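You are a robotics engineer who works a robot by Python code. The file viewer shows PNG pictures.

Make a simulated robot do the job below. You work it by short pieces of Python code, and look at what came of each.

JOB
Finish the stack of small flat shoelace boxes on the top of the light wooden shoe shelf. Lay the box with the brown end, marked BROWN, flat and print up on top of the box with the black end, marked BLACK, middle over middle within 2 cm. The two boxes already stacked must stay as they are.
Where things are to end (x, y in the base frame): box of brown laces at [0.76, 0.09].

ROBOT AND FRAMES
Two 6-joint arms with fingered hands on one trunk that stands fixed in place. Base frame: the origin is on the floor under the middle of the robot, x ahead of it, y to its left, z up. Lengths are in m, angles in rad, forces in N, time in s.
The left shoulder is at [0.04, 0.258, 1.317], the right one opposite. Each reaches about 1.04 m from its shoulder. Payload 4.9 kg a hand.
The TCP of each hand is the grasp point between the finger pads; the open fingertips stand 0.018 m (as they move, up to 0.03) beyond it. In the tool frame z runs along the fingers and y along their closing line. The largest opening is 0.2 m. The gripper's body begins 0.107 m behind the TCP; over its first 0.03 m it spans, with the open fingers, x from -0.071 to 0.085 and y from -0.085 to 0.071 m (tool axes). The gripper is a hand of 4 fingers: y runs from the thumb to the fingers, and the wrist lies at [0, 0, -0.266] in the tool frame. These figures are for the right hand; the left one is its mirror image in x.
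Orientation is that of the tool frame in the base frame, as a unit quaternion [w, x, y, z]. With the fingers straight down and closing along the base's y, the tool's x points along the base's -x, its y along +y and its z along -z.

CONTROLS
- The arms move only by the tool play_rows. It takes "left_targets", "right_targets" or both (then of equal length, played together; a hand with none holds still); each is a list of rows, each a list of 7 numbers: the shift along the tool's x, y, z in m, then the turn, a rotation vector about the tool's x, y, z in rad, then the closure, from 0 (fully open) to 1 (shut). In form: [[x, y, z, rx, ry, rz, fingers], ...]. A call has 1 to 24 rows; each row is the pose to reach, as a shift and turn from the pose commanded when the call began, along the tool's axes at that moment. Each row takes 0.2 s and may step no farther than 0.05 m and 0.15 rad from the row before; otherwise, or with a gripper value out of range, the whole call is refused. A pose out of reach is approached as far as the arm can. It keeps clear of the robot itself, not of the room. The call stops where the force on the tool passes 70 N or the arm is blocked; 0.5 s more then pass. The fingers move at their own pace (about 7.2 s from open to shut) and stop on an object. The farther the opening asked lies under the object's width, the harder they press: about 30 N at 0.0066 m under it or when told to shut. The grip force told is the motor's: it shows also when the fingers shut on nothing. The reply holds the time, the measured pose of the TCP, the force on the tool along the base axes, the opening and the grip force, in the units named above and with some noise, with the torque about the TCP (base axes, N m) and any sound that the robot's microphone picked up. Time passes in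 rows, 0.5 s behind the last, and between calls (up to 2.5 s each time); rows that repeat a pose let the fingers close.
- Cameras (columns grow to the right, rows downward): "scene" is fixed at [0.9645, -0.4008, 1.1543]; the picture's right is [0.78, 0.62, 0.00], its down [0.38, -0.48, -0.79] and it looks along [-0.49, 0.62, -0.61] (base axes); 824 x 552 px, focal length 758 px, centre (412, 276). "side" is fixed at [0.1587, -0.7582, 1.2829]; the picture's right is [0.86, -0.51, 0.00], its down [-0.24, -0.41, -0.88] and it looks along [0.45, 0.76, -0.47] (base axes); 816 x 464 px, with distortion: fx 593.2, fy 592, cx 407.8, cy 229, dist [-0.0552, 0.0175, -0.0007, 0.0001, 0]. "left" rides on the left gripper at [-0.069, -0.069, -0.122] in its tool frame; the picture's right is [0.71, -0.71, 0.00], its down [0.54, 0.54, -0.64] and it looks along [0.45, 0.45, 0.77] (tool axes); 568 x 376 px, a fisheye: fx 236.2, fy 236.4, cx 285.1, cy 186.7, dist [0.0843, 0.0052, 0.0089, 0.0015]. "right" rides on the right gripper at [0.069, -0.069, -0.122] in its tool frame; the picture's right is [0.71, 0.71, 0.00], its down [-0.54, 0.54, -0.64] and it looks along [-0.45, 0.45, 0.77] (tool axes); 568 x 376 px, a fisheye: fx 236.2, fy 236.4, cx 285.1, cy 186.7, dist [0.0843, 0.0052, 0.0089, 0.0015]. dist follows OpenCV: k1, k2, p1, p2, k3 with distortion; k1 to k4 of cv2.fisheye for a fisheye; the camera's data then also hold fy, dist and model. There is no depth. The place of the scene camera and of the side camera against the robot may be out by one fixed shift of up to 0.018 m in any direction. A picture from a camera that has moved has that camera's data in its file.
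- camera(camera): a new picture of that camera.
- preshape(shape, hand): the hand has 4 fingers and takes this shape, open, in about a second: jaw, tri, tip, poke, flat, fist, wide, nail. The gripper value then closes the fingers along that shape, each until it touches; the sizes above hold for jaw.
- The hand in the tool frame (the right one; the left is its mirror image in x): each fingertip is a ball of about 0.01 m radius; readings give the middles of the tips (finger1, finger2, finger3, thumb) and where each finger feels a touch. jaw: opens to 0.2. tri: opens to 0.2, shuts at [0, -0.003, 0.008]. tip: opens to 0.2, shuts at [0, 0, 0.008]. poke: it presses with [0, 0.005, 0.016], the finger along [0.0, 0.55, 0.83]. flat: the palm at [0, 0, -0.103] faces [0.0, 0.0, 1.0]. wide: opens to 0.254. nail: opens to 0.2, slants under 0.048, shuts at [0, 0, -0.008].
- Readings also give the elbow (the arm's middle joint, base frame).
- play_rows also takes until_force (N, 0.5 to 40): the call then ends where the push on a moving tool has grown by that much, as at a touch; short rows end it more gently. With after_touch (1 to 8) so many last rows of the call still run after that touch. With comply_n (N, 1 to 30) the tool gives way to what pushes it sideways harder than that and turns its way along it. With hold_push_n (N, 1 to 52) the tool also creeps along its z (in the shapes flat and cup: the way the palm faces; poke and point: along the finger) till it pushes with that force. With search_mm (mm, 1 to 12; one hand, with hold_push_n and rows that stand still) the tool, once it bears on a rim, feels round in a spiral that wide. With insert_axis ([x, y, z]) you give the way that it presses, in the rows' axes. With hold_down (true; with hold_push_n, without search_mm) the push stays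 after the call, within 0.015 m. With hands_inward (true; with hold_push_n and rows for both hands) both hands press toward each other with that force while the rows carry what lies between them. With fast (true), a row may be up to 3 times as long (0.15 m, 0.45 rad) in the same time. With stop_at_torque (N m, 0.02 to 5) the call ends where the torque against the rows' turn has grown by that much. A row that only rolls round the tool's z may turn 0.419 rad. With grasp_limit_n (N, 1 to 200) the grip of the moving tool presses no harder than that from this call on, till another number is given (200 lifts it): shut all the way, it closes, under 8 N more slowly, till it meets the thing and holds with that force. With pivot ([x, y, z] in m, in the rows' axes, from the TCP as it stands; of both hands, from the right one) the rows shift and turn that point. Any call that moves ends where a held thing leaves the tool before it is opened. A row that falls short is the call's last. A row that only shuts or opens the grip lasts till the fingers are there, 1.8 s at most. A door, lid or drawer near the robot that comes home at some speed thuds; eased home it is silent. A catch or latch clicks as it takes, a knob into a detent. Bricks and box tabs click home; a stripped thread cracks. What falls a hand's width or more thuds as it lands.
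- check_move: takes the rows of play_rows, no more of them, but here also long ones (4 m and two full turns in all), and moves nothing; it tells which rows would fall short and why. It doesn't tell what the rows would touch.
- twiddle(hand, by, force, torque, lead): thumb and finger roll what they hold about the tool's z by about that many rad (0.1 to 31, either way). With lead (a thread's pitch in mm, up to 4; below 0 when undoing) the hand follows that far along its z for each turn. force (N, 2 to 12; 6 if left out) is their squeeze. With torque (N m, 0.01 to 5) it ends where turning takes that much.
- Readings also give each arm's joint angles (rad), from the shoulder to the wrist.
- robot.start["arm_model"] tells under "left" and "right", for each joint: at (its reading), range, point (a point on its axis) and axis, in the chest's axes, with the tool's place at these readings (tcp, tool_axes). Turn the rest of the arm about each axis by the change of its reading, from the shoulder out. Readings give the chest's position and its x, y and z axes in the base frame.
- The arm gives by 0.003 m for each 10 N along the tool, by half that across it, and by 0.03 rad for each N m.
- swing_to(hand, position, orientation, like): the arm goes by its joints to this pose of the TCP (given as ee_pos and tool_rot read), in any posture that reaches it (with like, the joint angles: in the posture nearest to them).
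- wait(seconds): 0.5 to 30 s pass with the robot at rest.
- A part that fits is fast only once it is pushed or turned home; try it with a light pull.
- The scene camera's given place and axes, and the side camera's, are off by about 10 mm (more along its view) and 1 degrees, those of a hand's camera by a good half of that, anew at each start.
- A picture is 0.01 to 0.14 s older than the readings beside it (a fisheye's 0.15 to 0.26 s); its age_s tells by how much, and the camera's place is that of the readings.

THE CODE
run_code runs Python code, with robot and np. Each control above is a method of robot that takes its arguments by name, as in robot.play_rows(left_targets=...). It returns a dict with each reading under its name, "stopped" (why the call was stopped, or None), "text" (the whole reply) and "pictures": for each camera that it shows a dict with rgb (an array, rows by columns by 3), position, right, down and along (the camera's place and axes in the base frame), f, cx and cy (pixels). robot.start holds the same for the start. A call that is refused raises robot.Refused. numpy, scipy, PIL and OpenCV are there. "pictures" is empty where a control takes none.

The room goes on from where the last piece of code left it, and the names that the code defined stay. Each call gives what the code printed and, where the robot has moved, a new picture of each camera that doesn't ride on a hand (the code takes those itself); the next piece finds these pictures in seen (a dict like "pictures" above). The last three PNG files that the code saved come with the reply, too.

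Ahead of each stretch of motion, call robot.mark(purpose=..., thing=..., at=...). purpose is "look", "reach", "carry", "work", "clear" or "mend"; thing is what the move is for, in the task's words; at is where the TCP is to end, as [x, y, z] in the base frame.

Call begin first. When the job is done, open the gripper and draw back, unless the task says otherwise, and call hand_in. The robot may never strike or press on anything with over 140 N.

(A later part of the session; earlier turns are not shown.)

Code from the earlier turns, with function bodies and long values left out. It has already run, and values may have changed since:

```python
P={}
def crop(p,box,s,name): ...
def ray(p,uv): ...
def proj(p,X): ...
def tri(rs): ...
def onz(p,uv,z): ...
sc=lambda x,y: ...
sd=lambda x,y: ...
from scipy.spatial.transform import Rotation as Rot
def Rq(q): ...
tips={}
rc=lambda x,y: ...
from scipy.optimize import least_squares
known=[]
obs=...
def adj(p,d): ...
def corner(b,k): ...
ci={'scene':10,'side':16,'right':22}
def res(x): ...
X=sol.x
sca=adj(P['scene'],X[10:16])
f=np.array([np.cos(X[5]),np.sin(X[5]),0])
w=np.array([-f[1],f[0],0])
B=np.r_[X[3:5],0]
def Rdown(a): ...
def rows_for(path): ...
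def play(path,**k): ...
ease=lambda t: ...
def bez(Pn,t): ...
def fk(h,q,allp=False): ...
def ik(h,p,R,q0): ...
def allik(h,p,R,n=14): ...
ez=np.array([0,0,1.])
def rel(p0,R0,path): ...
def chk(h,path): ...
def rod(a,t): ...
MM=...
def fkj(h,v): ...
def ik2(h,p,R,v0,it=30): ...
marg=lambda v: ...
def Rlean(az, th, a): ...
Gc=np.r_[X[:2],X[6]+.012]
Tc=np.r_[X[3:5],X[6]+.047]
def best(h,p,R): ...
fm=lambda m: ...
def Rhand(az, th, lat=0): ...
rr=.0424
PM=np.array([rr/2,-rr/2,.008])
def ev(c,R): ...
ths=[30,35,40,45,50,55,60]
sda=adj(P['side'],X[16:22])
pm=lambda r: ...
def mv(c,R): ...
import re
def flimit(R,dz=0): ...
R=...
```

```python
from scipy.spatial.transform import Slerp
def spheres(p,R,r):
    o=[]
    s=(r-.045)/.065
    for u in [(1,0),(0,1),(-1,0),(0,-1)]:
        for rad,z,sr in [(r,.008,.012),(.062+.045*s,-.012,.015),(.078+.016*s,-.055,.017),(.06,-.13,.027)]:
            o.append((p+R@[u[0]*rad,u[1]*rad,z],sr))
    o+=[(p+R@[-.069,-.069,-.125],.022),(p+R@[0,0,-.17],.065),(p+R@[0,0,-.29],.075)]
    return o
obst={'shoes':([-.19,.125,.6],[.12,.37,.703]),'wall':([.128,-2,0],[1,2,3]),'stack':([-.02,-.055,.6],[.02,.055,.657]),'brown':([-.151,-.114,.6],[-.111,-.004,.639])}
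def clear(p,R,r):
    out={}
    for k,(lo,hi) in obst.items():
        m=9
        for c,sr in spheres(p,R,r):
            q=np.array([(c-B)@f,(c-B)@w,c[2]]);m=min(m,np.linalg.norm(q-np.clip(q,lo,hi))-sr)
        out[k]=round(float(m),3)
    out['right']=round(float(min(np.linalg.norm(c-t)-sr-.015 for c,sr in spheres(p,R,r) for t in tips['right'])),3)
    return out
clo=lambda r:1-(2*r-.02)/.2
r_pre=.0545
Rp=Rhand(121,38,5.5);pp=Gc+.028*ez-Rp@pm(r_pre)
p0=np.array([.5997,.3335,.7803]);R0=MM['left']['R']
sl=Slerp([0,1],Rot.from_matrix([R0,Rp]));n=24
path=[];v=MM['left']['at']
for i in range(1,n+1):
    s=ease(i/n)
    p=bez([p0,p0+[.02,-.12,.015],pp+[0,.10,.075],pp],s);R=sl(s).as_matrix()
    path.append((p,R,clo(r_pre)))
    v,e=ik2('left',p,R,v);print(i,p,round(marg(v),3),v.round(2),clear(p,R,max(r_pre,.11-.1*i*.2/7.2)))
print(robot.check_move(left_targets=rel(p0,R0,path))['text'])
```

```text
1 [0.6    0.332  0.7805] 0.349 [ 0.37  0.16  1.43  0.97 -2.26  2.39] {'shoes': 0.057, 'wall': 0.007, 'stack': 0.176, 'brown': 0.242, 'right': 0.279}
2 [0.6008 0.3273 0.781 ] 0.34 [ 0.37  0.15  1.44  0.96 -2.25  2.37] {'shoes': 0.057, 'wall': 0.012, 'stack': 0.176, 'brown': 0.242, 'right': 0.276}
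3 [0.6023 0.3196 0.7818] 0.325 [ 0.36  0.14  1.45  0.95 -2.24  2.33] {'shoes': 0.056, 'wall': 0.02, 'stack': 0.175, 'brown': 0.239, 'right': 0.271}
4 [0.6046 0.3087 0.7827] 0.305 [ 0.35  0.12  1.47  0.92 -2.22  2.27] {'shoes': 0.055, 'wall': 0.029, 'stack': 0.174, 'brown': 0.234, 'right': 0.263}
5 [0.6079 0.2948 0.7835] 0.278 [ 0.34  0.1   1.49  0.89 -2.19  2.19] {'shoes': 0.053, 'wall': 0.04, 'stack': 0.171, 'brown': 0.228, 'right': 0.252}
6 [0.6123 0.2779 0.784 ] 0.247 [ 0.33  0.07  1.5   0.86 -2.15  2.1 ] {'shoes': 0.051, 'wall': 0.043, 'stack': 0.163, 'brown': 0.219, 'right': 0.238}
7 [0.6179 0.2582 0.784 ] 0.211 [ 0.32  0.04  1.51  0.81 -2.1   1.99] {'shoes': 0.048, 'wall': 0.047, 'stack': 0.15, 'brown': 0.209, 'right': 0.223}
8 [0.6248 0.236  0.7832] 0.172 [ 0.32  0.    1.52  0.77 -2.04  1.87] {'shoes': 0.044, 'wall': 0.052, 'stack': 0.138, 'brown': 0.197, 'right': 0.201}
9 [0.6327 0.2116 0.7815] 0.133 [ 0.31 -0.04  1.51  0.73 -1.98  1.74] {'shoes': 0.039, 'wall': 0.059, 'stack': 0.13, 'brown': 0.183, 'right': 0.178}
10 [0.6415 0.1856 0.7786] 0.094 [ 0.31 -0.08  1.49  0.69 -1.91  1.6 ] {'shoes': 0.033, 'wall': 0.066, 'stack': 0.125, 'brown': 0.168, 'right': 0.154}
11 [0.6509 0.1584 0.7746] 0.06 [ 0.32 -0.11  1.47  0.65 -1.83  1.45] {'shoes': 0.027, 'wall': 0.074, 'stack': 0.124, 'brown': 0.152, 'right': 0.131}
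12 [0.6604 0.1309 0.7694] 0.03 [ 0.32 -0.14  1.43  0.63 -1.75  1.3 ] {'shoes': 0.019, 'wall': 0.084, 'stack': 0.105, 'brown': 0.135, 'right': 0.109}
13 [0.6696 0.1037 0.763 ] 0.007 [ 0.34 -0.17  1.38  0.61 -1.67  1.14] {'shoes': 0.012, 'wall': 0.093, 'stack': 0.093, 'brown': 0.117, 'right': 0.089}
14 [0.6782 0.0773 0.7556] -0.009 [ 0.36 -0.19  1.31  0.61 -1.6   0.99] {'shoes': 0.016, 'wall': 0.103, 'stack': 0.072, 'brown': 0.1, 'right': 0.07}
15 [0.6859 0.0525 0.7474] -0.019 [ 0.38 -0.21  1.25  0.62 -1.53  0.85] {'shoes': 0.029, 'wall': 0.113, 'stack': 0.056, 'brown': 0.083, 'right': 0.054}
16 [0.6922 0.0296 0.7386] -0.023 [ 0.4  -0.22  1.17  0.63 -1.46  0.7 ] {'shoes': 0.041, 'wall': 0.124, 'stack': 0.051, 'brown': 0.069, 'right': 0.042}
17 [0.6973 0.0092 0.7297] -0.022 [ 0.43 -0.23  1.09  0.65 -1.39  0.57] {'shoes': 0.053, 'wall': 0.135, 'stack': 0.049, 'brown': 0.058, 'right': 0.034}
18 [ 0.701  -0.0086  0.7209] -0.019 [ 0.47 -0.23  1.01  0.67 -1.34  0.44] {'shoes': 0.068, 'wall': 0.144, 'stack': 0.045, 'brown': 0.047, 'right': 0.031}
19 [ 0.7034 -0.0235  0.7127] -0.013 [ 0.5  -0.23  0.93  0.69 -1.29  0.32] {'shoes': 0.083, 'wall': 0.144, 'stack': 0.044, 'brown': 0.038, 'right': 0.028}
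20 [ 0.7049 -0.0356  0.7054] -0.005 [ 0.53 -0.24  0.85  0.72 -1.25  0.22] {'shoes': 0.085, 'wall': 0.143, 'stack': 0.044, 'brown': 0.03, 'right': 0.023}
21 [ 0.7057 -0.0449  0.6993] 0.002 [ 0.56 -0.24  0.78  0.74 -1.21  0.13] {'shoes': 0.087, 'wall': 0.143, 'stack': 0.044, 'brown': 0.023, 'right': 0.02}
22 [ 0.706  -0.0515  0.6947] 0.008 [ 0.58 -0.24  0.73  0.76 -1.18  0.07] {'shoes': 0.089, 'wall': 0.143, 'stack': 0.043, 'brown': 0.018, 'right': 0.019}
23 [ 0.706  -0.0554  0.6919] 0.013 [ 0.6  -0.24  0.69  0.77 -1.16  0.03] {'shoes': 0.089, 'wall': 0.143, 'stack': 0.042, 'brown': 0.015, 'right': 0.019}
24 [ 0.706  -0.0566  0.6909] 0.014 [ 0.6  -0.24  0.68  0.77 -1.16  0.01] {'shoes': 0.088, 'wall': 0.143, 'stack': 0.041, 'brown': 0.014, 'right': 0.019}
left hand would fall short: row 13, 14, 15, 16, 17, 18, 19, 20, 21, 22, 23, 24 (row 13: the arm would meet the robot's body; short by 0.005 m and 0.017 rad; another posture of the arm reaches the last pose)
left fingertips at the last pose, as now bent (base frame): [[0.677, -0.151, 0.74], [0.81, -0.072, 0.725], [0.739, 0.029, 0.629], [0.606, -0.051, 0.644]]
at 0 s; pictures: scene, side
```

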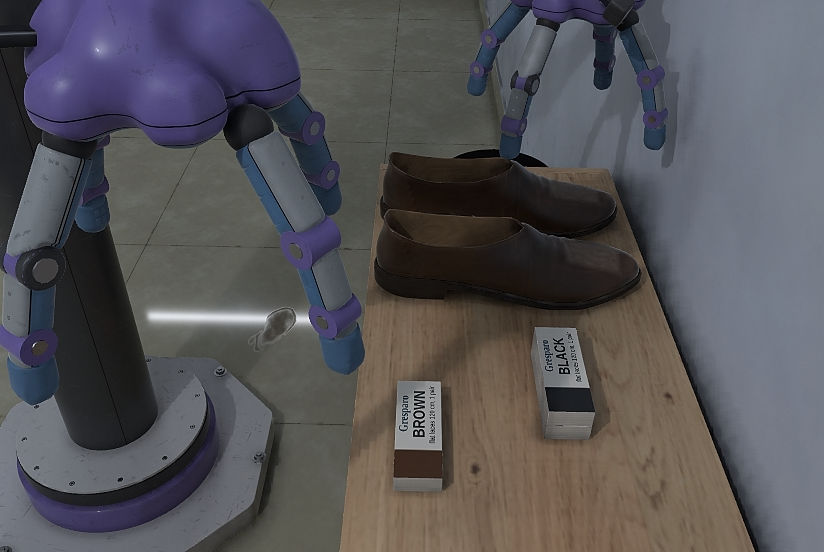

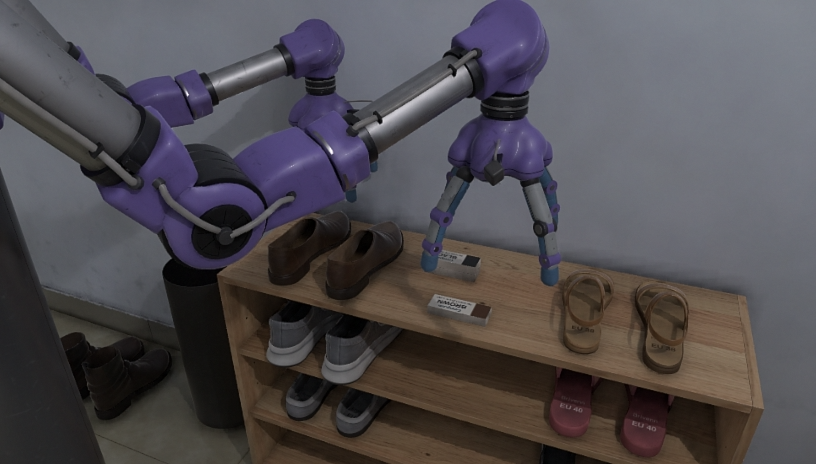

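```python
path=[];v=MM['left']['at']
for i in range(1,n+1):
    s=ease(i/n)
    p=bez([p0,p0+[.05,-.115,.035],pp+[.05,.115,.075],pp],s);R=sl(s).as_matrix()
    path.append((p,R,clo(r_pre)))
    v,e=ik2('left',p,R,v);print(i,p,round(marg(v),3),v.round(2),clear(p,R,max(r_pre,.11-.1*i*.2/7.2)))
print(robot.check_move(left_targets=rel(p0,R0,path))['text'])
rw=np.array(rel(p0,R0,path));print(np.linalg.norm(np.diff(rw[:,:3],axis=0),axis=1).max(),np.linalg.norm(np.diff(rw[:,3:6],axis=0),axis=1).max())
Rg=Rhand(120.5,38,1.5)
ext=path[1::2]+[(Gc-Rg@pm(.05),Rg,.5),(Gc-Rg@PM,Rg,.5),(Gc+.025*ez+.012*f-Rg@PM,Rg,.5),(Gc+.055*ez+.06*f+.03*w-Rg@PM,Rg,.5),(Tc+.02*ez-Rg@PM,Rg,.5),(Tc-Rg@PM,Rg,.5)]
print(robot.check_move(left_targets=rel(p0,R0,ext))['text'])
for p,R,g in ext[-6:]: print(clear(p,R,.0424))
```

```text
1 [0.6003 0.332  0.7807] 0.349 [ 0.37  0.16  1.43  0.97 -2.26  2.39] {'shoes': 0.057, 'wall': 0.007, 'stack': 0.176, 'brown': 0.242, 'right': 0.279}
2 [0.6023 0.3276 0.782 ] 0.341 [ 0.37  0.15  1.43  0.96 -2.25  2.37] {'shoes': 0.058, 'wall': 0.011, 'stack': 0.176, 'brown': 0.242, 'right': 0.276}
3 [0.6056 0.3202 0.7839] 0.328 [ 0.37  0.14  1.44  0.95 -2.24  2.33] {'shoes': 0.058, 'wall': 0.017, 'stack': 0.175, 'brown': 0.24, 'right': 0.271}
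4 [0.6104 0.3098 0.7862] 0.31 [ 0.37  0.12  1.45  0.92 -2.22  2.27] {'shoes': 0.058, 'wall': 0.024, 'stack': 0.173, 'brown': 0.235, 'right': 0.262}
5 [0.6168 0.2965 0.7885] 0.287 [ 0.37  0.1   1.46  0.89 -2.19  2.19] {'shoes': 0.058, 'wall': 0.032, 'stack': 0.17, 'brown': 0.229, 'right': 0.251}
6 [0.6246 0.2804 0.7904] 0.26 [ 0.37  0.07  1.47  0.86 -2.15  2.1 ] {'shoes': 0.057, 'wall': 0.032, 'stack': 0.165, 'brown': 0.221, 'right': 0.238}
7 [0.6339 0.2615 0.7916] 0.23 [ 0.37  0.04  1.47  0.82 -2.1   1.99] {'shoes': 0.055, 'wall': 0.033, 'stack': 0.155, 'brown': 0.211, 'right': 0.223}
8 [0.6444 0.2402 0.7916] 0.198 [ 0.37  0.01  1.46  0.78 -2.04  1.87] {'shoes': 0.052, 'wall': 0.034, 'stack': 0.144, 'brown': 0.199, 'right': 0.207}
9 [0.6558 0.2168 0.7903] 0.165 [ 0.38 -0.02  1.44  0.74 -1.97  1.74] {'shoes': 0.048, 'wall': 0.037, 'stack': 0.137, 'brown': 0.185, 'right': 0.186}
10 [0.6677 0.1916 0.7874] 0.134 [ 0.39 -0.06  1.41  0.7  -1.9   1.59] {'shoes': 0.042, 'wall': 0.041, 'stack': 0.133, 'brown': 0.169, 'right': 0.164}
11 [0.6794 0.1653 0.7829] 0.105 [ 0.4  -0.09  1.37  0.67 -1.82  1.44] {'shoes': 0.035, 'wall': 0.048, 'stack': 0.13, 'brown': 0.152, 'right': 0.141}
12 [0.6904 0.1384 0.7769] 0.081 [ 0.41 -0.12  1.33  0.65 -1.73  1.29] {'shoes': 0.027, 'wall': 0.055, 'stack': 0.112, 'brown': 0.135, 'right': 0.119}
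13 [0.7001 0.1115 0.7694] 0.06 [ 0.43 -0.14  1.27  0.63 -1.65  1.14] {'shoes': 0.019, 'wall': 0.064, 'stack': 0.086, 'brown': 0.117, 'right': 0.097}
14 [0.708  0.0852 0.7608] 0.045 [ 0.44 -0.16  1.2   0.63 -1.57  0.98] {'shoes': 0.026, 'wall': 0.074, 'stack': 0.062, 'brown': 0.1, 'right': 0.077}
15 [0.7139 0.0601 0.7513] 0.033 [ 0.46 -0.18  1.13  0.63 -1.49  0.83] {'shoes': 0.04, 'wall': 0.086, 'stack': 0.046, 'brown': 0.084, 'right': 0.058}
16 [0.7175 0.0367 0.7414] 0.025 [ 0.49 -0.19  1.06  0.65 -1.42  0.69] {'shoes': 0.05, 'wall': 0.1, 'stack': 0.039, 'brown': 0.071, 'right': 0.043}
17 [0.719  0.0154 0.7315] 0.02 [ 0.51 -0.2   0.99  0.66 -1.36  0.55] {'shoes': 0.061, 'wall': 0.114, 'stack': 0.035, 'brown': 0.059, 'right': 0.033}
18 [ 0.7186 -0.0035  0.722 ] 0.017 [ 0.53 -0.21  0.92  0.68 -1.31  0.42] {'shoes': 0.075, 'wall': 0.127, 'stack': 0.034, 'brown': 0.049, 'right': 0.028}
19 [ 0.7168 -0.0196  0.7133] 0.015 [ 0.55 -0.22  0.85  0.71 -1.26  0.3 ] {'shoes': 0.087, 'wall': 0.131, 'stack': 0.033, 'brown': 0.039, 'right': 0.028}
20 [ 0.714  -0.033   0.7056] 0.014 [ 0.56 -0.23  0.8   0.73 -1.22  0.2 ] {'shoes': 0.088, 'wall': 0.135, 'stack': 0.036, 'brown': 0.031, 'right': 0.029}
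21 [ 0.7111 -0.0433  0.6994] 0.014 [ 0.58 -0.23  0.75  0.74 -1.2   0.12] {'shoes': 0.089, 'wall': 0.138, 'stack': 0.039, 'brown': 0.025, 'right': 0.023}
22 [ 0.7085 -0.0507  0.6947] 0.014 [ 0.59 -0.23  0.71  0.76 -1.18  0.06] {'shoes': 0.09, 'wall': 0.14, 'stack': 0.042, 'brown': 0.02, 'right': 0.02}
23 [ 0.7067 -0.0552  0.6919] 0.014 [ 0.6  -0.24  0.69  0.77 -1.16  0.02] {'shoes': 0.089, 'wall': 0.142, 'stack': 0.041, 'brown': 0.015, 'right': 0.019}
24 [ 0.706  -0.0566  0.6909] 0.014 [ 0.6  -0.24  0.68  0.77 -1.16  0.01] {'shoes': 0.088, 'wall': 0.143, 'stack': 0.041, 'brown': 0.014, 'right': 0.019}
every row is in reach
left fingertips at the last pose, as now bent (base frame): [[0.677, -0.151, 0.74], [0.81, -0.072, 0.725], [0.739, 0.029, 0.629], [0.606, -0.051, 0.644]]
0.029695060680037477 0.12433786295324536
every row is in reach
left fingertips at the last pose, as now bent (base frame): [[0.736, -0.021, 0.736], [0.87, 0.057, 0.732], [0.806, 0.162, 0.636], [0.672, 0.083, 0.64]]
{'shoes': 0.069, 'wall': 0.159, 'stack': 0.034, 'brown': -0.003, 'right': 0.038}
{'shoes': 0.064, 'wall': 0.158, 'stack': 0.033, 'brown': -0.002, 'right': 0.043}
{'shoes': 0.076, 'wall': 0.146, 'stack': 0.033, 'brown': 0.008, 'right': 0.029}
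{'shoes': 0.075, 'wall': 0.098, 'stack': 0.023, 'brown': 0.039, 'right': 0.069}
{'shoes': 0.047, 'wall': 0.027, 'stack': 0.02, 'brown': 0.082, 'right': 0.132}
{'shoes': 0.044, 'wall': 0.027, 'stack': 0.002, 'brown': 0.072, 'right': 0.141}
at 0 s; pictures: scene, side
```

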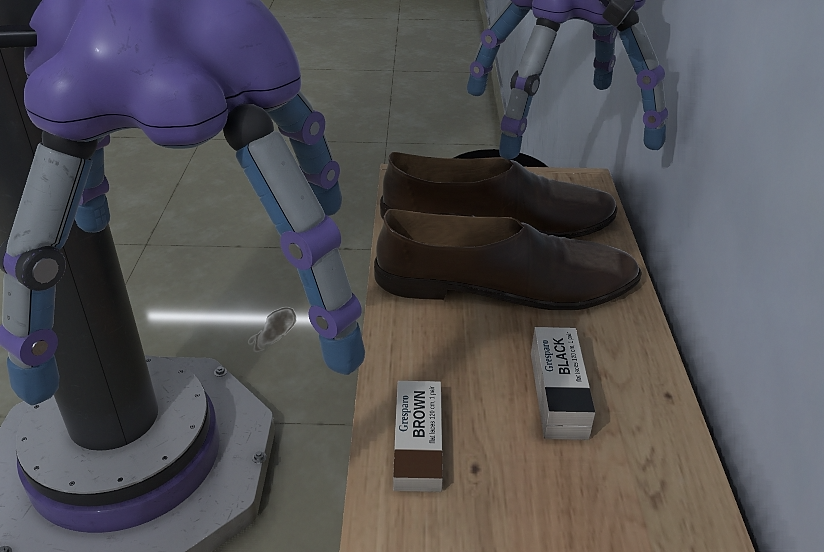

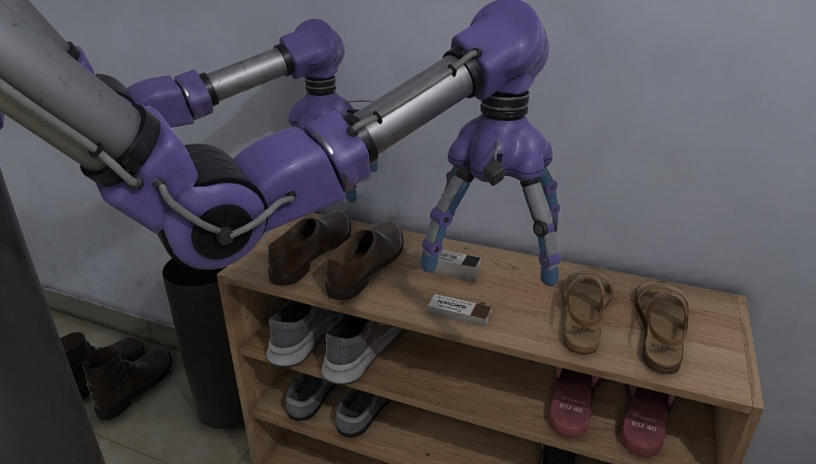

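```python
C={'p':p0.copy(),'R':R0.copy()}
def go(path,**k):
    rows=rel(C['p'],C['R'],path)
    t=robot.check_move(left_targets=rows)['text']
    if 'fall short' in t: print('NOT RUN',t);return None
    r=robot.play_rows(left_targets=rows,**k)
    if r['stopped'] is None: C['p'],C['R']=np.array(path[-1][0]),path[-1][1]
    else: C['p'],C['R']=np.array(r['left_ee_pos']),Rq(r['left_tool_rot'])
    print('stopped:',r['stopped']);print('\n'.join(l for l in r['text'].split('\n') if not l.startswith(('right','chest'))))
    print('aim',path[-1][0],'rot err',Rot.from_matrix(Rq(r['left_tool_rot'])@path[-1][1].T).as_rotvec())
    return r
path=[]
for i in range(1,n+1):
    s=ease(i/n)
    path.append((bez([p0,p0+[.045,-.115,.055],pp+[.052,.115,.078],pp],s),sl(s).as_matrix(),clo(r_pre)))
robot.mark(purpose='reach',thing='box marked BROWN',at=[float(v) for v in pp])
r1=go(path)
Q={c:robot.camera(camera=c)['pictures'][c] for c in ['scene','side','right','left']}
crop(Q['left'],(0,0,568,376),2,'a.png');crop(Q['scene'],(330,290,630,520),4,'b.png');crop(Q['side'],(380,200,540,340),7,'c.png')
```

```text
stopped: None
t: 5.2
left_ee_pos: [0.7073, -0.0558, 0.6911]
left_tool_rot: [0.319, 0.734, 0.594, -0.086]
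left_force: [-0.3, 0.6, 0.2]
left_torque: [-0.03, -0.01, -0.01]
left_finger_gap: 0.0882
left_gripper_force: 0.1
left_shape: jaw
left_fingertips: [[-0.0532, 0.0006, 0.0077], [0.0004, 0.0542, 0.0079], [0.0536, -0.0006, 0.0088], [0.0002, -0.0543, 0.0075]]
left_joint angles: [0.602, -0.232, 0.0, 0.682, 0.778, -1.161, 0.007]
left_elbow: [0.273, 0.1704, 1.0376]
left joints allow a turn about the tool's z of: [2.967, -2.967]
aim [ 0.706  -0.0566  0.6909] rot err [-0.0045  0.0001  0.0005]
at 5 s; pictures: scene, side, a.png, b.png, c.png
```

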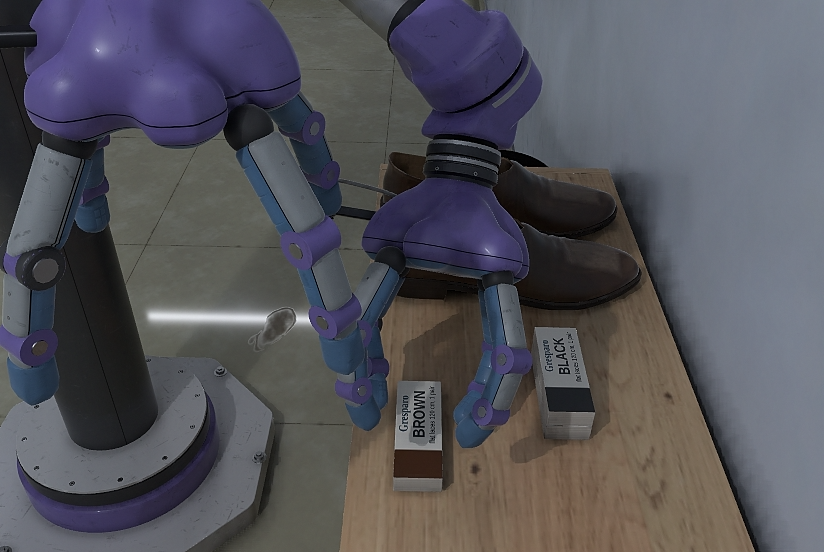

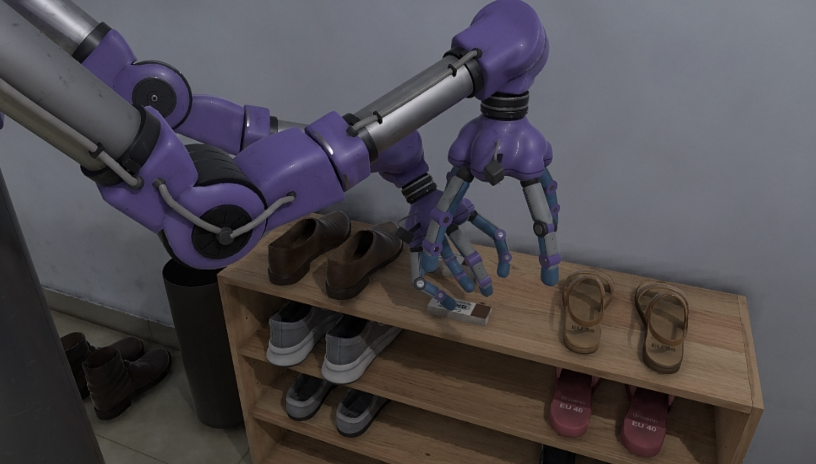

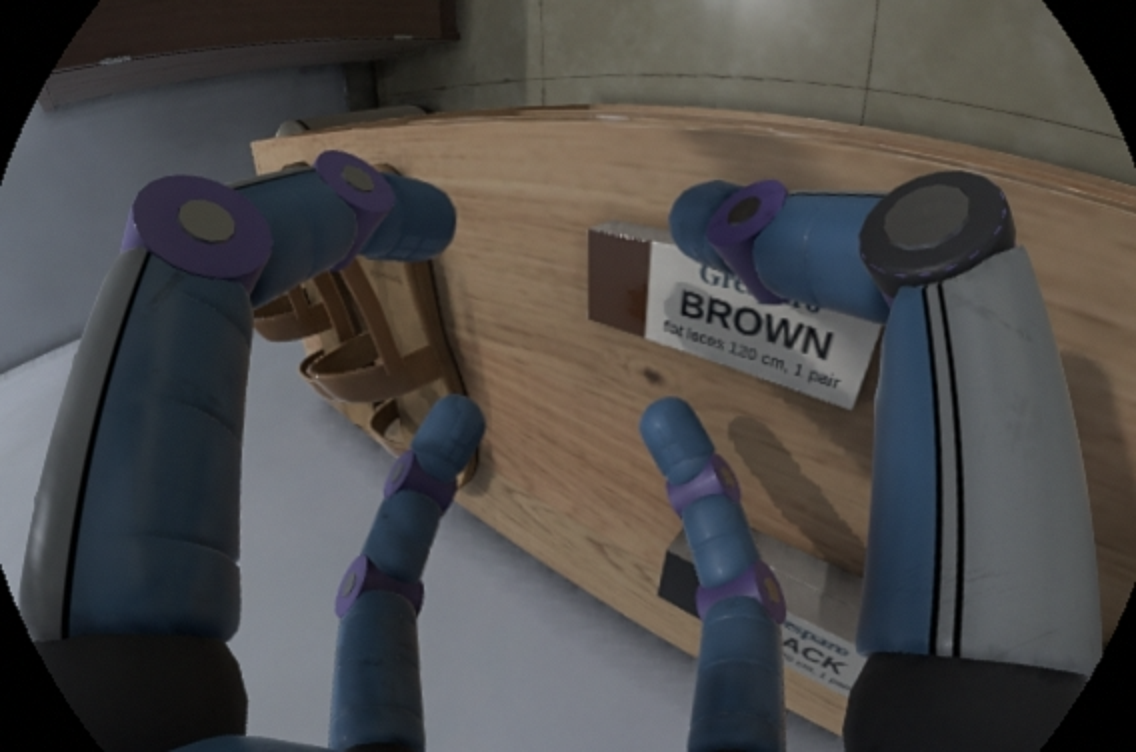

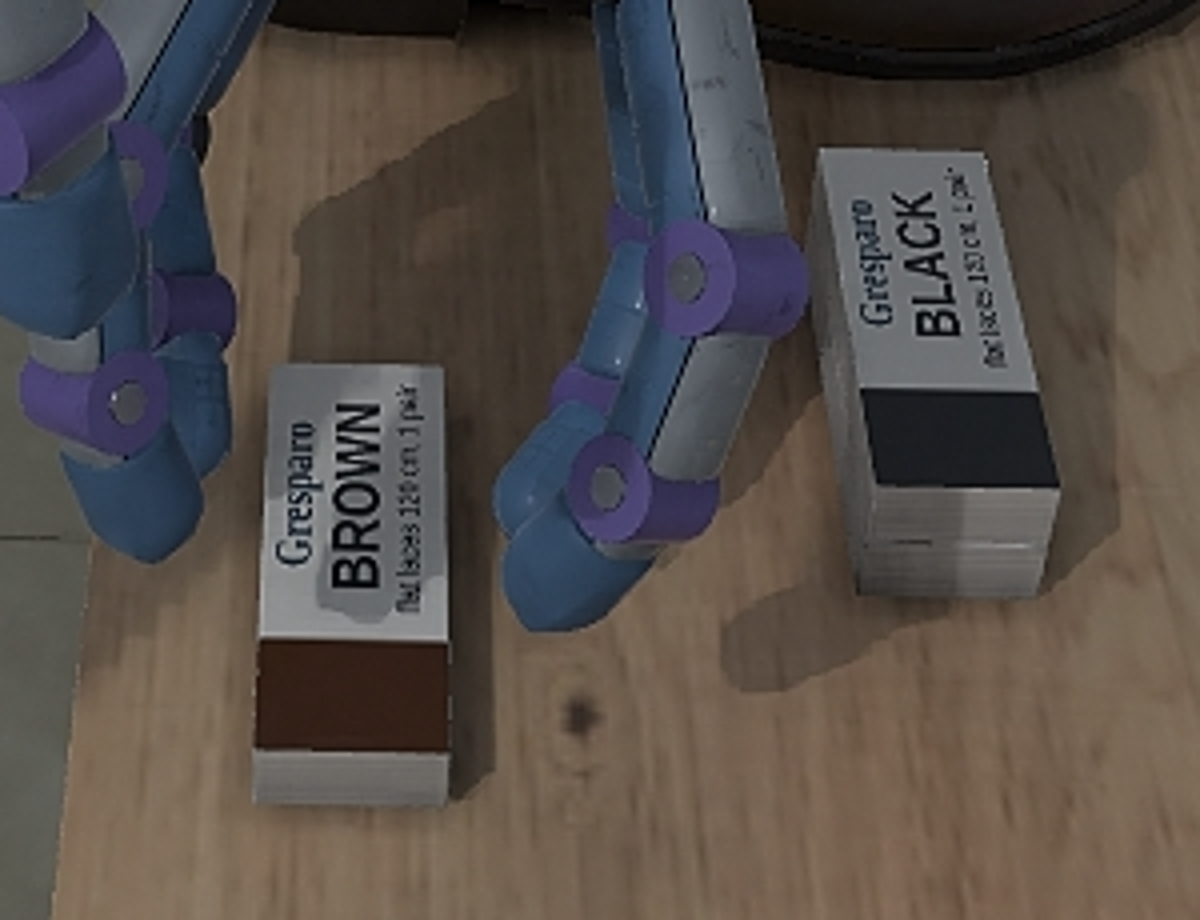

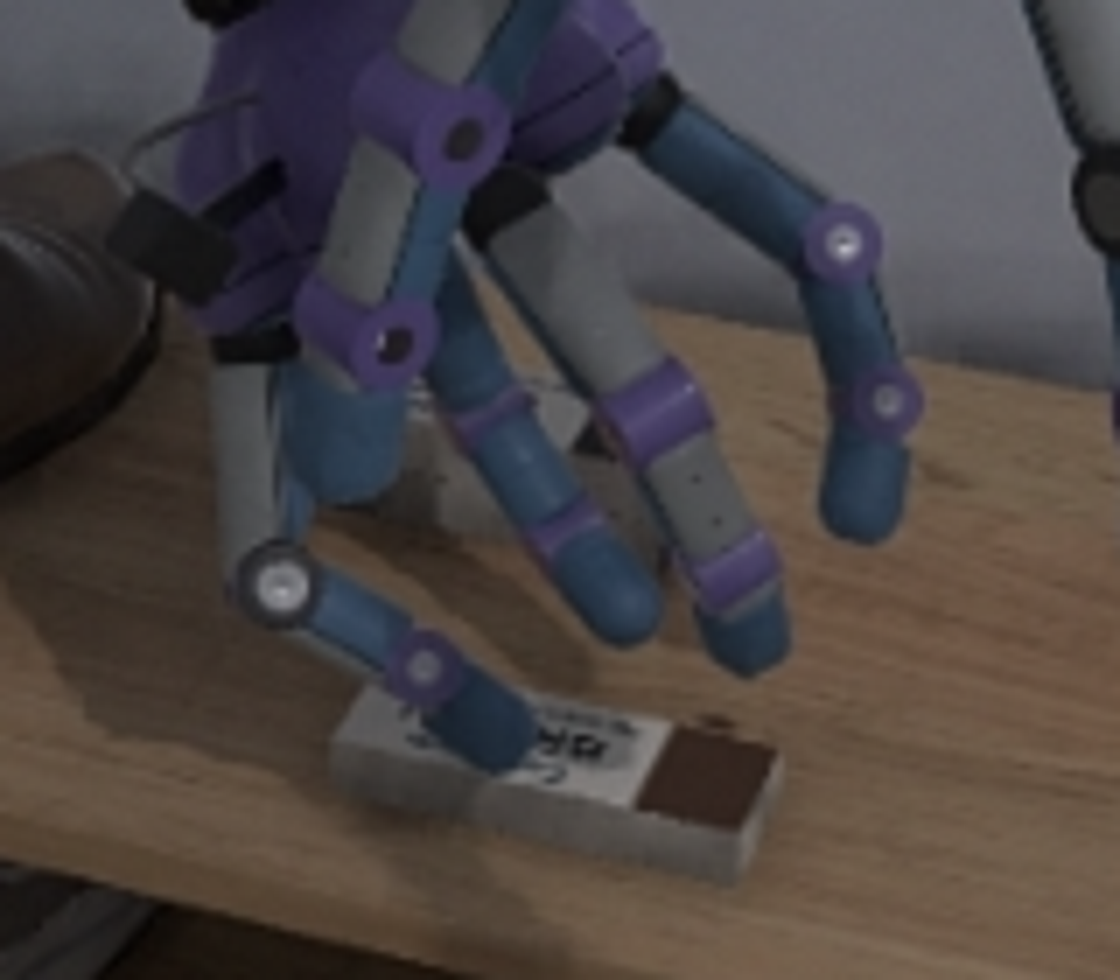

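```python
pL=(np.array(r1['left_ee_pos'])*2+pp)/3;RL=Rq(r1['left_tool_rot'])
tl=pL+np.array([[-.054,0,.008],[0,.054,.008],[.054,0,.008],[0,-.054,.008]])@RL.T
s2=lambda x,y:np.array((330+x/4-.5,290+y/4-.5));d2=lambda x,y:np.array((380+x/7-.5,200+y/7-.5));l2=lambda x,y:np.array((x/2-.5,y/2-.5))
known2=known+[('scene',P['scene'],tl[0],s2(143,505),1.5),('scene',P['scene'],tl[1],s2(558,578),1.5),('scene',P['scene'],tl[2],s2(540,497),1.5),('scene',P['scene'],tl[3],s2(183,437),1.5),
('side',P['side'],tl[0],d2(748,635),.8),('side',P['side'],tl[1],d2(861,505),.8),('side',P['side'],tl[2],d2(622,608),.8),('side',P['side'],tl[3],d2(497,733),.8),
('left',Q['left'],tl[0],l2(418,222),3),('left',Q['left'],tl[1],l2(457,423),2),('left',Q['left'],tl[2],l2(668,425),2),('left',Q['left'],tl[3],l2(708,222),3)]
obs2=obs+[('left',Q['left'],'br_cf',l2(587,319),.8),('left',Q['left'],'br_cn',l2(588,229),.8),('left',Q['left'],'br_wf',l2(852,410),.8),('left',Q['left'],'bk_cf',l2(657,595),1),('left',Q['left'],'bk_cn',l2(667,549),1)]
ci['left']=28
def res2(x):
    r=[]
    for c,p,Xk,uv,s in known2: r+=list((proj(adj(p,x[ci[c]:ci[c]+6]),Xk)[0]-uv)/s)
    for c,p,k,uv,s in obs2: r+=list((proj(adj(p,x[ci[c]:ci[c]+6]),corner(x,k))[0]-uv)/s)
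    for c,i in ci.items():
        hd=c in('left','right');r+=list(x[i:i+3]/(.004 if hd else .012))+list(x[i+3:i+6]/(.007 if hd else .012))
    r+=list((x[3:5]-[.76,.09])/.004)
    return np.array(r)
sol=least_squares(res2,np.r_[X,np.zeros(6)],x_scale=.01);X2=sol.x
print(X2[:10],np.sqrt(np.diag(np.linalg.inv(sol.jac.T@sol.jac)))[:10],X2[10:].reshape(4,6),2*sol.cost,len(sol.fun),sep='\n')
cam=lambda c,p:adj(p,X2[ci[c]:ci[c]+6])
Bc=np.r_[X2[:2],X2[6]]
for t in tl: print((t-Bc)@f,(t-Bc)@w,(t-Bc)[2])
for nme,uv in dict(k1=d2(279,587),k2=d2(423,667)).items():
    o,d=ray(cam('side',P['side']),uv);s_=((pL-.011*RL[:,0]-o)@RL[:,0])/(d@RL[:,0]);q=RL.T@(o+s_*d-pL);q[0]=0;print(nme,q,(pL+RL@q)[2]-tl[3][2])
```

```text
[ 0.6901 -0.0366  0.6515  0.7585  0.0896  0.6501  0.6215  0.1094  0.0395
  0.0172]
[0.0005 0.0005 0.0032 0.0006 0.0008 0.0038 0.0008 0.0004 0.0002 0.0002]
[[ 0.0018  0.0067  0.019   0.0102  0.0039 -0.0071]
 [-0.001   0.0001  0.0119 -0.0061 -0.0018  0.0023]
 [ 0.0016  0.0017 -0.0054 -0.0002 -0.0015  0.0029]
 [ 0.0031  0.001   0.0161 -0.0075  0.0043 -0.01  ]]
61.71045147873633
154
-0.03846253595759403 -0.056351263866608006 0.09057687953081872
0.03706347658420207 -0.06480631937143634 0.08307131719700678
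0.03912391371652222 -0.004663801485150388 0.03605395719964477
-0.03640209882527379 0.003791254019677889 0.043559519533456714
k1 [ 0.     -0.0853 -0.0545] 0.037412129466025124
k2 [ 0.     -0.0647 -0.0186] 0.016858903880364373
at 5 s; pictures: none, as the robot has not moved
```

```python
z0=X2[6];Gm=np.r_[X2[:2],z0+.0122]-.0008*f
m0=C['p']+C['R']@pm(r_pre)
A0=np.array([121,38,5.5]);A1=np.array([122,42,1.3]);n=8
rs=[r_pre]*4+[.0525,.0505,.0485,.0485]
path=[]
for i in range(1,n+1):
    s=ease(i/n);R=Rhand(*(A0+(A1-A0)*s));m=m0+(Gm-m0)*s
    path.append((m-R@pm(r_pre+(.0485-r_pre)*s),R,clo(rs[i-1])))
    v,e=ik2('left',path[-1][0],R,v);print(round(marg(v),3),end=' ')
robot.mark(purpose='reach',thing='box marked BROWN',at=[float(x) for x in path[-1][0]])
r2=go(path,until_force=3,grasp_limit_n=8)
def look():
    global Q
    Q={c:robot.camera(camera=c)['pictures'][c] for c in ['scene','side','right','left']}
    crop(Q['left'],(0,0,568,376),2,'a.png');crop(Q['scene'],(340,270,640,510),4,'b.png');crop(Q['side'],(380,200,540,340),7,'c.png')
look()
def tipsw(r,c):
    for t in np.array(r['left_ee_pos'])+np.array(r['left_fingertips'])@Rq(r['left_tool_rot']).T: print(np.array([(t-c)@f,(t-c)@w,(t-c)[2]]))
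if r2: tipsw(r2,Bc)
```

```text
0.014 0.012 0.009 0.007 0.005 0.004 0.003 0.003 stopped: None
t: 7.2
left_ee_pos: [0.7006, -0.0546, 0.6632]
left_tool_rot: [0.354, 0.727, 0.586, -0.053]
left_force: [-0.3, 0.1, -0.7]
left_torque: [0.04, -0.04, 0.0]
left_finger_gap: 0.076
left_gripper_force: 0.1
left_shape: jaw
left_fingertips: [[-0.0453, 0.0002, 0.0071], [0.0003, 0.0449, 0.0068], [0.0448, -0.0001, 0.0072], [0.0001, -0.0466, 0.0088]]
left_joint angles: [0.531, -0.23, 0.0, 0.693, 0.787, -0.998, -0.145]
left_elbow: [0.2515, 0.1732, 1.0204]
left joints allow a turn about the tool's z of: [2.793, -3.142]
aim [ 0.7007 -0.0538  0.6626] rot err [-0.0016  0.0051  0.0022]
[-0.0365 -0.0463  0.0588]
[ 0.0271 -0.0515  0.0568]
[ 0.0299 -0.0048  0.0143]
[-0.0344  0.001   0.014 ]
at 7 s; pictures: scene, side, a.png, b.png, c.png
```

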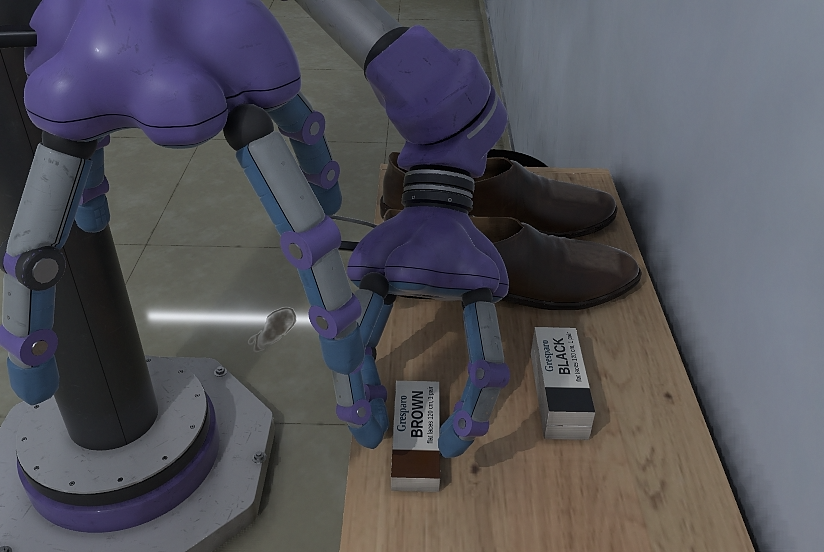

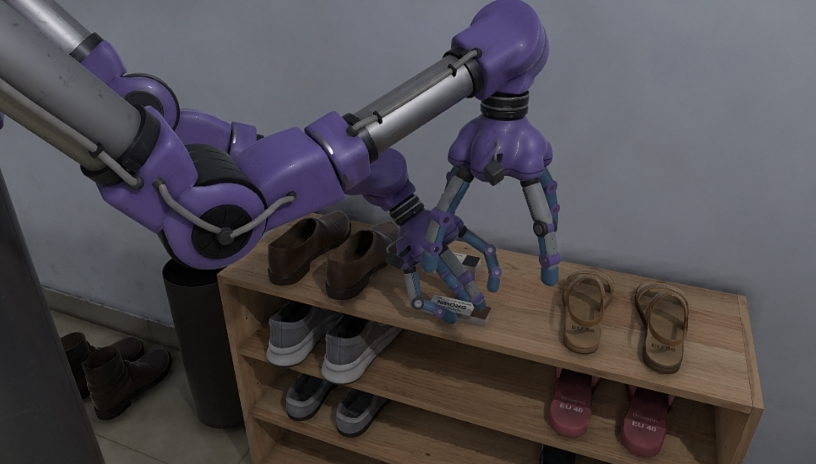

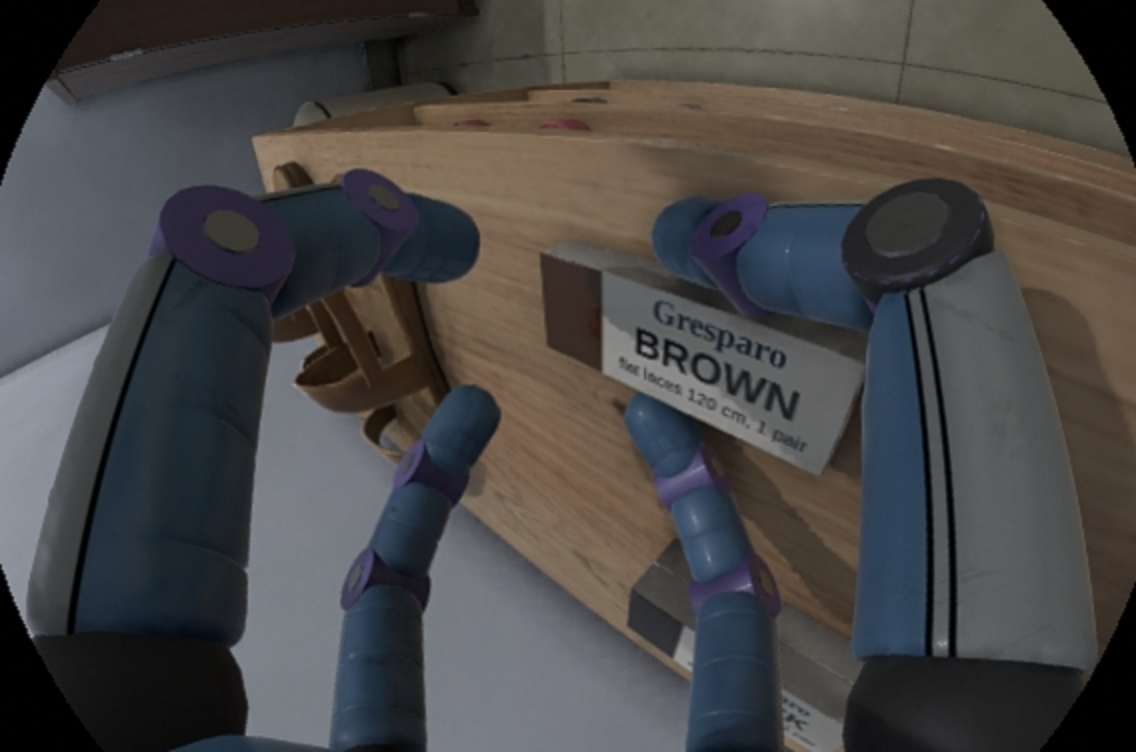

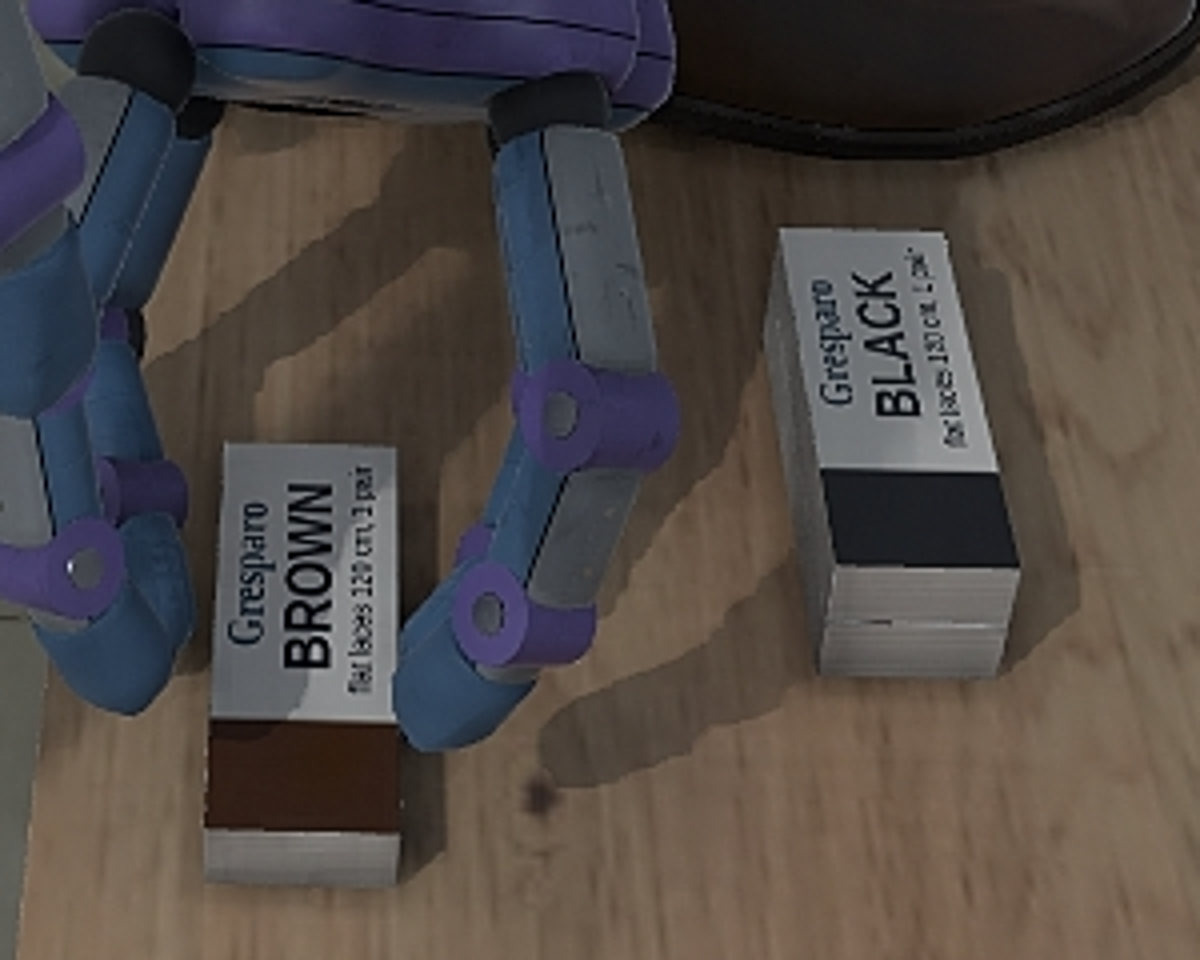

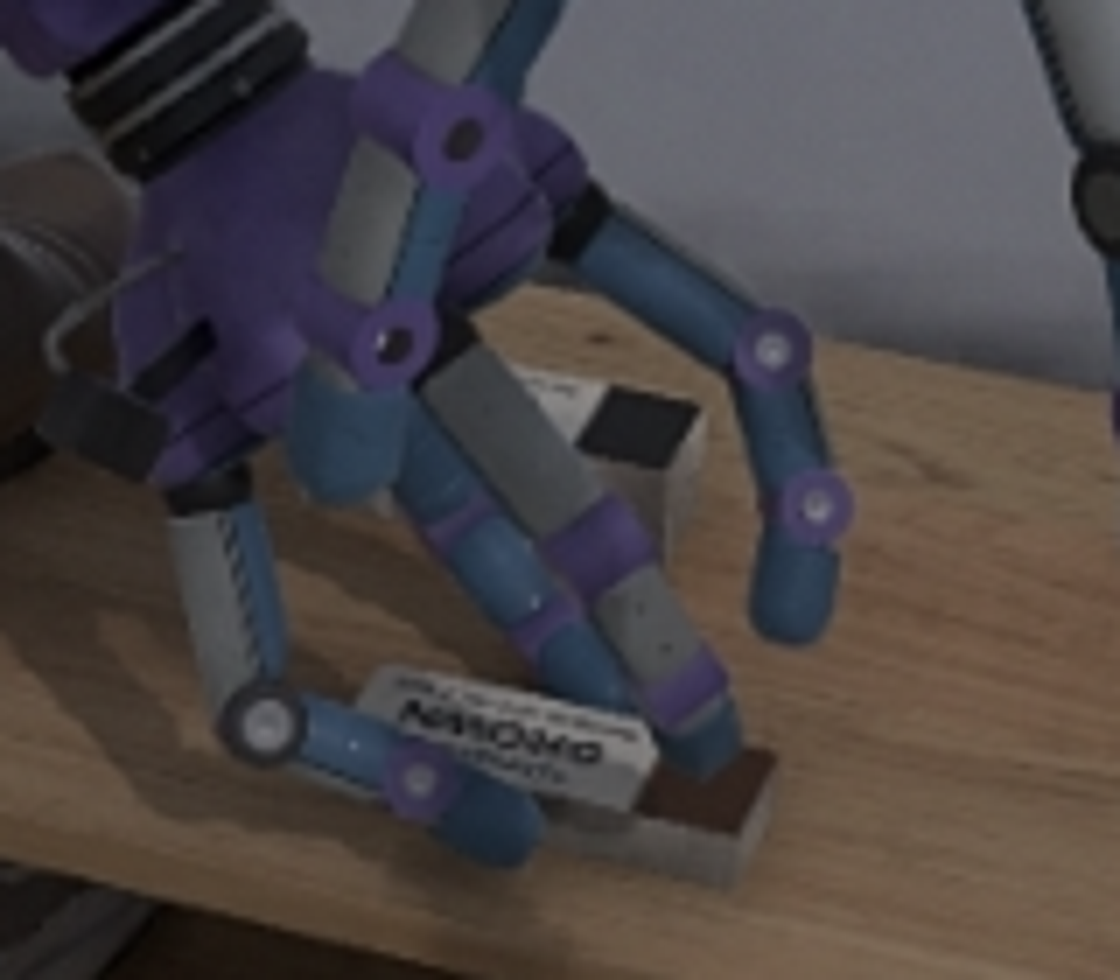

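```python
p,R=C['p'],C['R'];g0=clo(.0485)
path=[(p-.0015*ez,R,g0),(p-.0025*ez+.001*w,R,g0),(p-.0028*ez+.0012*w,R,.65),(p-.0028*ez+.0012*w,R,.71)]
robot.mark(purpose='reach',thing='box marked BROWN',at=[float(x) for x in path[-1][0]])
r3=go(path,grasp_limit_n=10)
look()
if r3: tipsw(r3,Bc)
```

```text
stopped: None
t: 9.2
left_ee_pos: [0.699, -0.0517, 0.6602]
left_tool_rot: [0.354, 0.727, 0.586, -0.053]
left_force: [0.1, 0.0, -0.3]
left_torque: [0.02, 0.01, -0.01]
left_finger_gap: 0.0594
left_gripper_force: 9.6
left_shape: jaw
left_fingertips: [[-0.0261, -0.0004, 0.0027], [-0.0003, 0.0272, 0.003], [0.0351, 0.0051, 0.0057], [0.0004, -0.0368, 0.0052]]
left_touch: [-, -, [0.0305, -0.0009, 0.0059], [0.0052, -0.0316, 0.0061]]
left_joint angles: [0.531, -0.227, 0.0, 0.688, 0.792, -0.995, -0.154]
left_elbow: [0.252, 0.1741, 1.0183]
left joints allow a turn about the tool's z of: [2.793, -3.142]
aim [ 0.7    -0.0529  0.6598] rot err [-0.0016  0.0051  0.0022]
[-0.0219 -0.031   0.0494]
[ 0.0156 -0.0356  0.049 ]
[ 0.0268 -0.008   0.0195]
[-0.0268  0.0011  0.018 ]
at 9 s; pictures: scene, side, a.png, b.png, c.png
```

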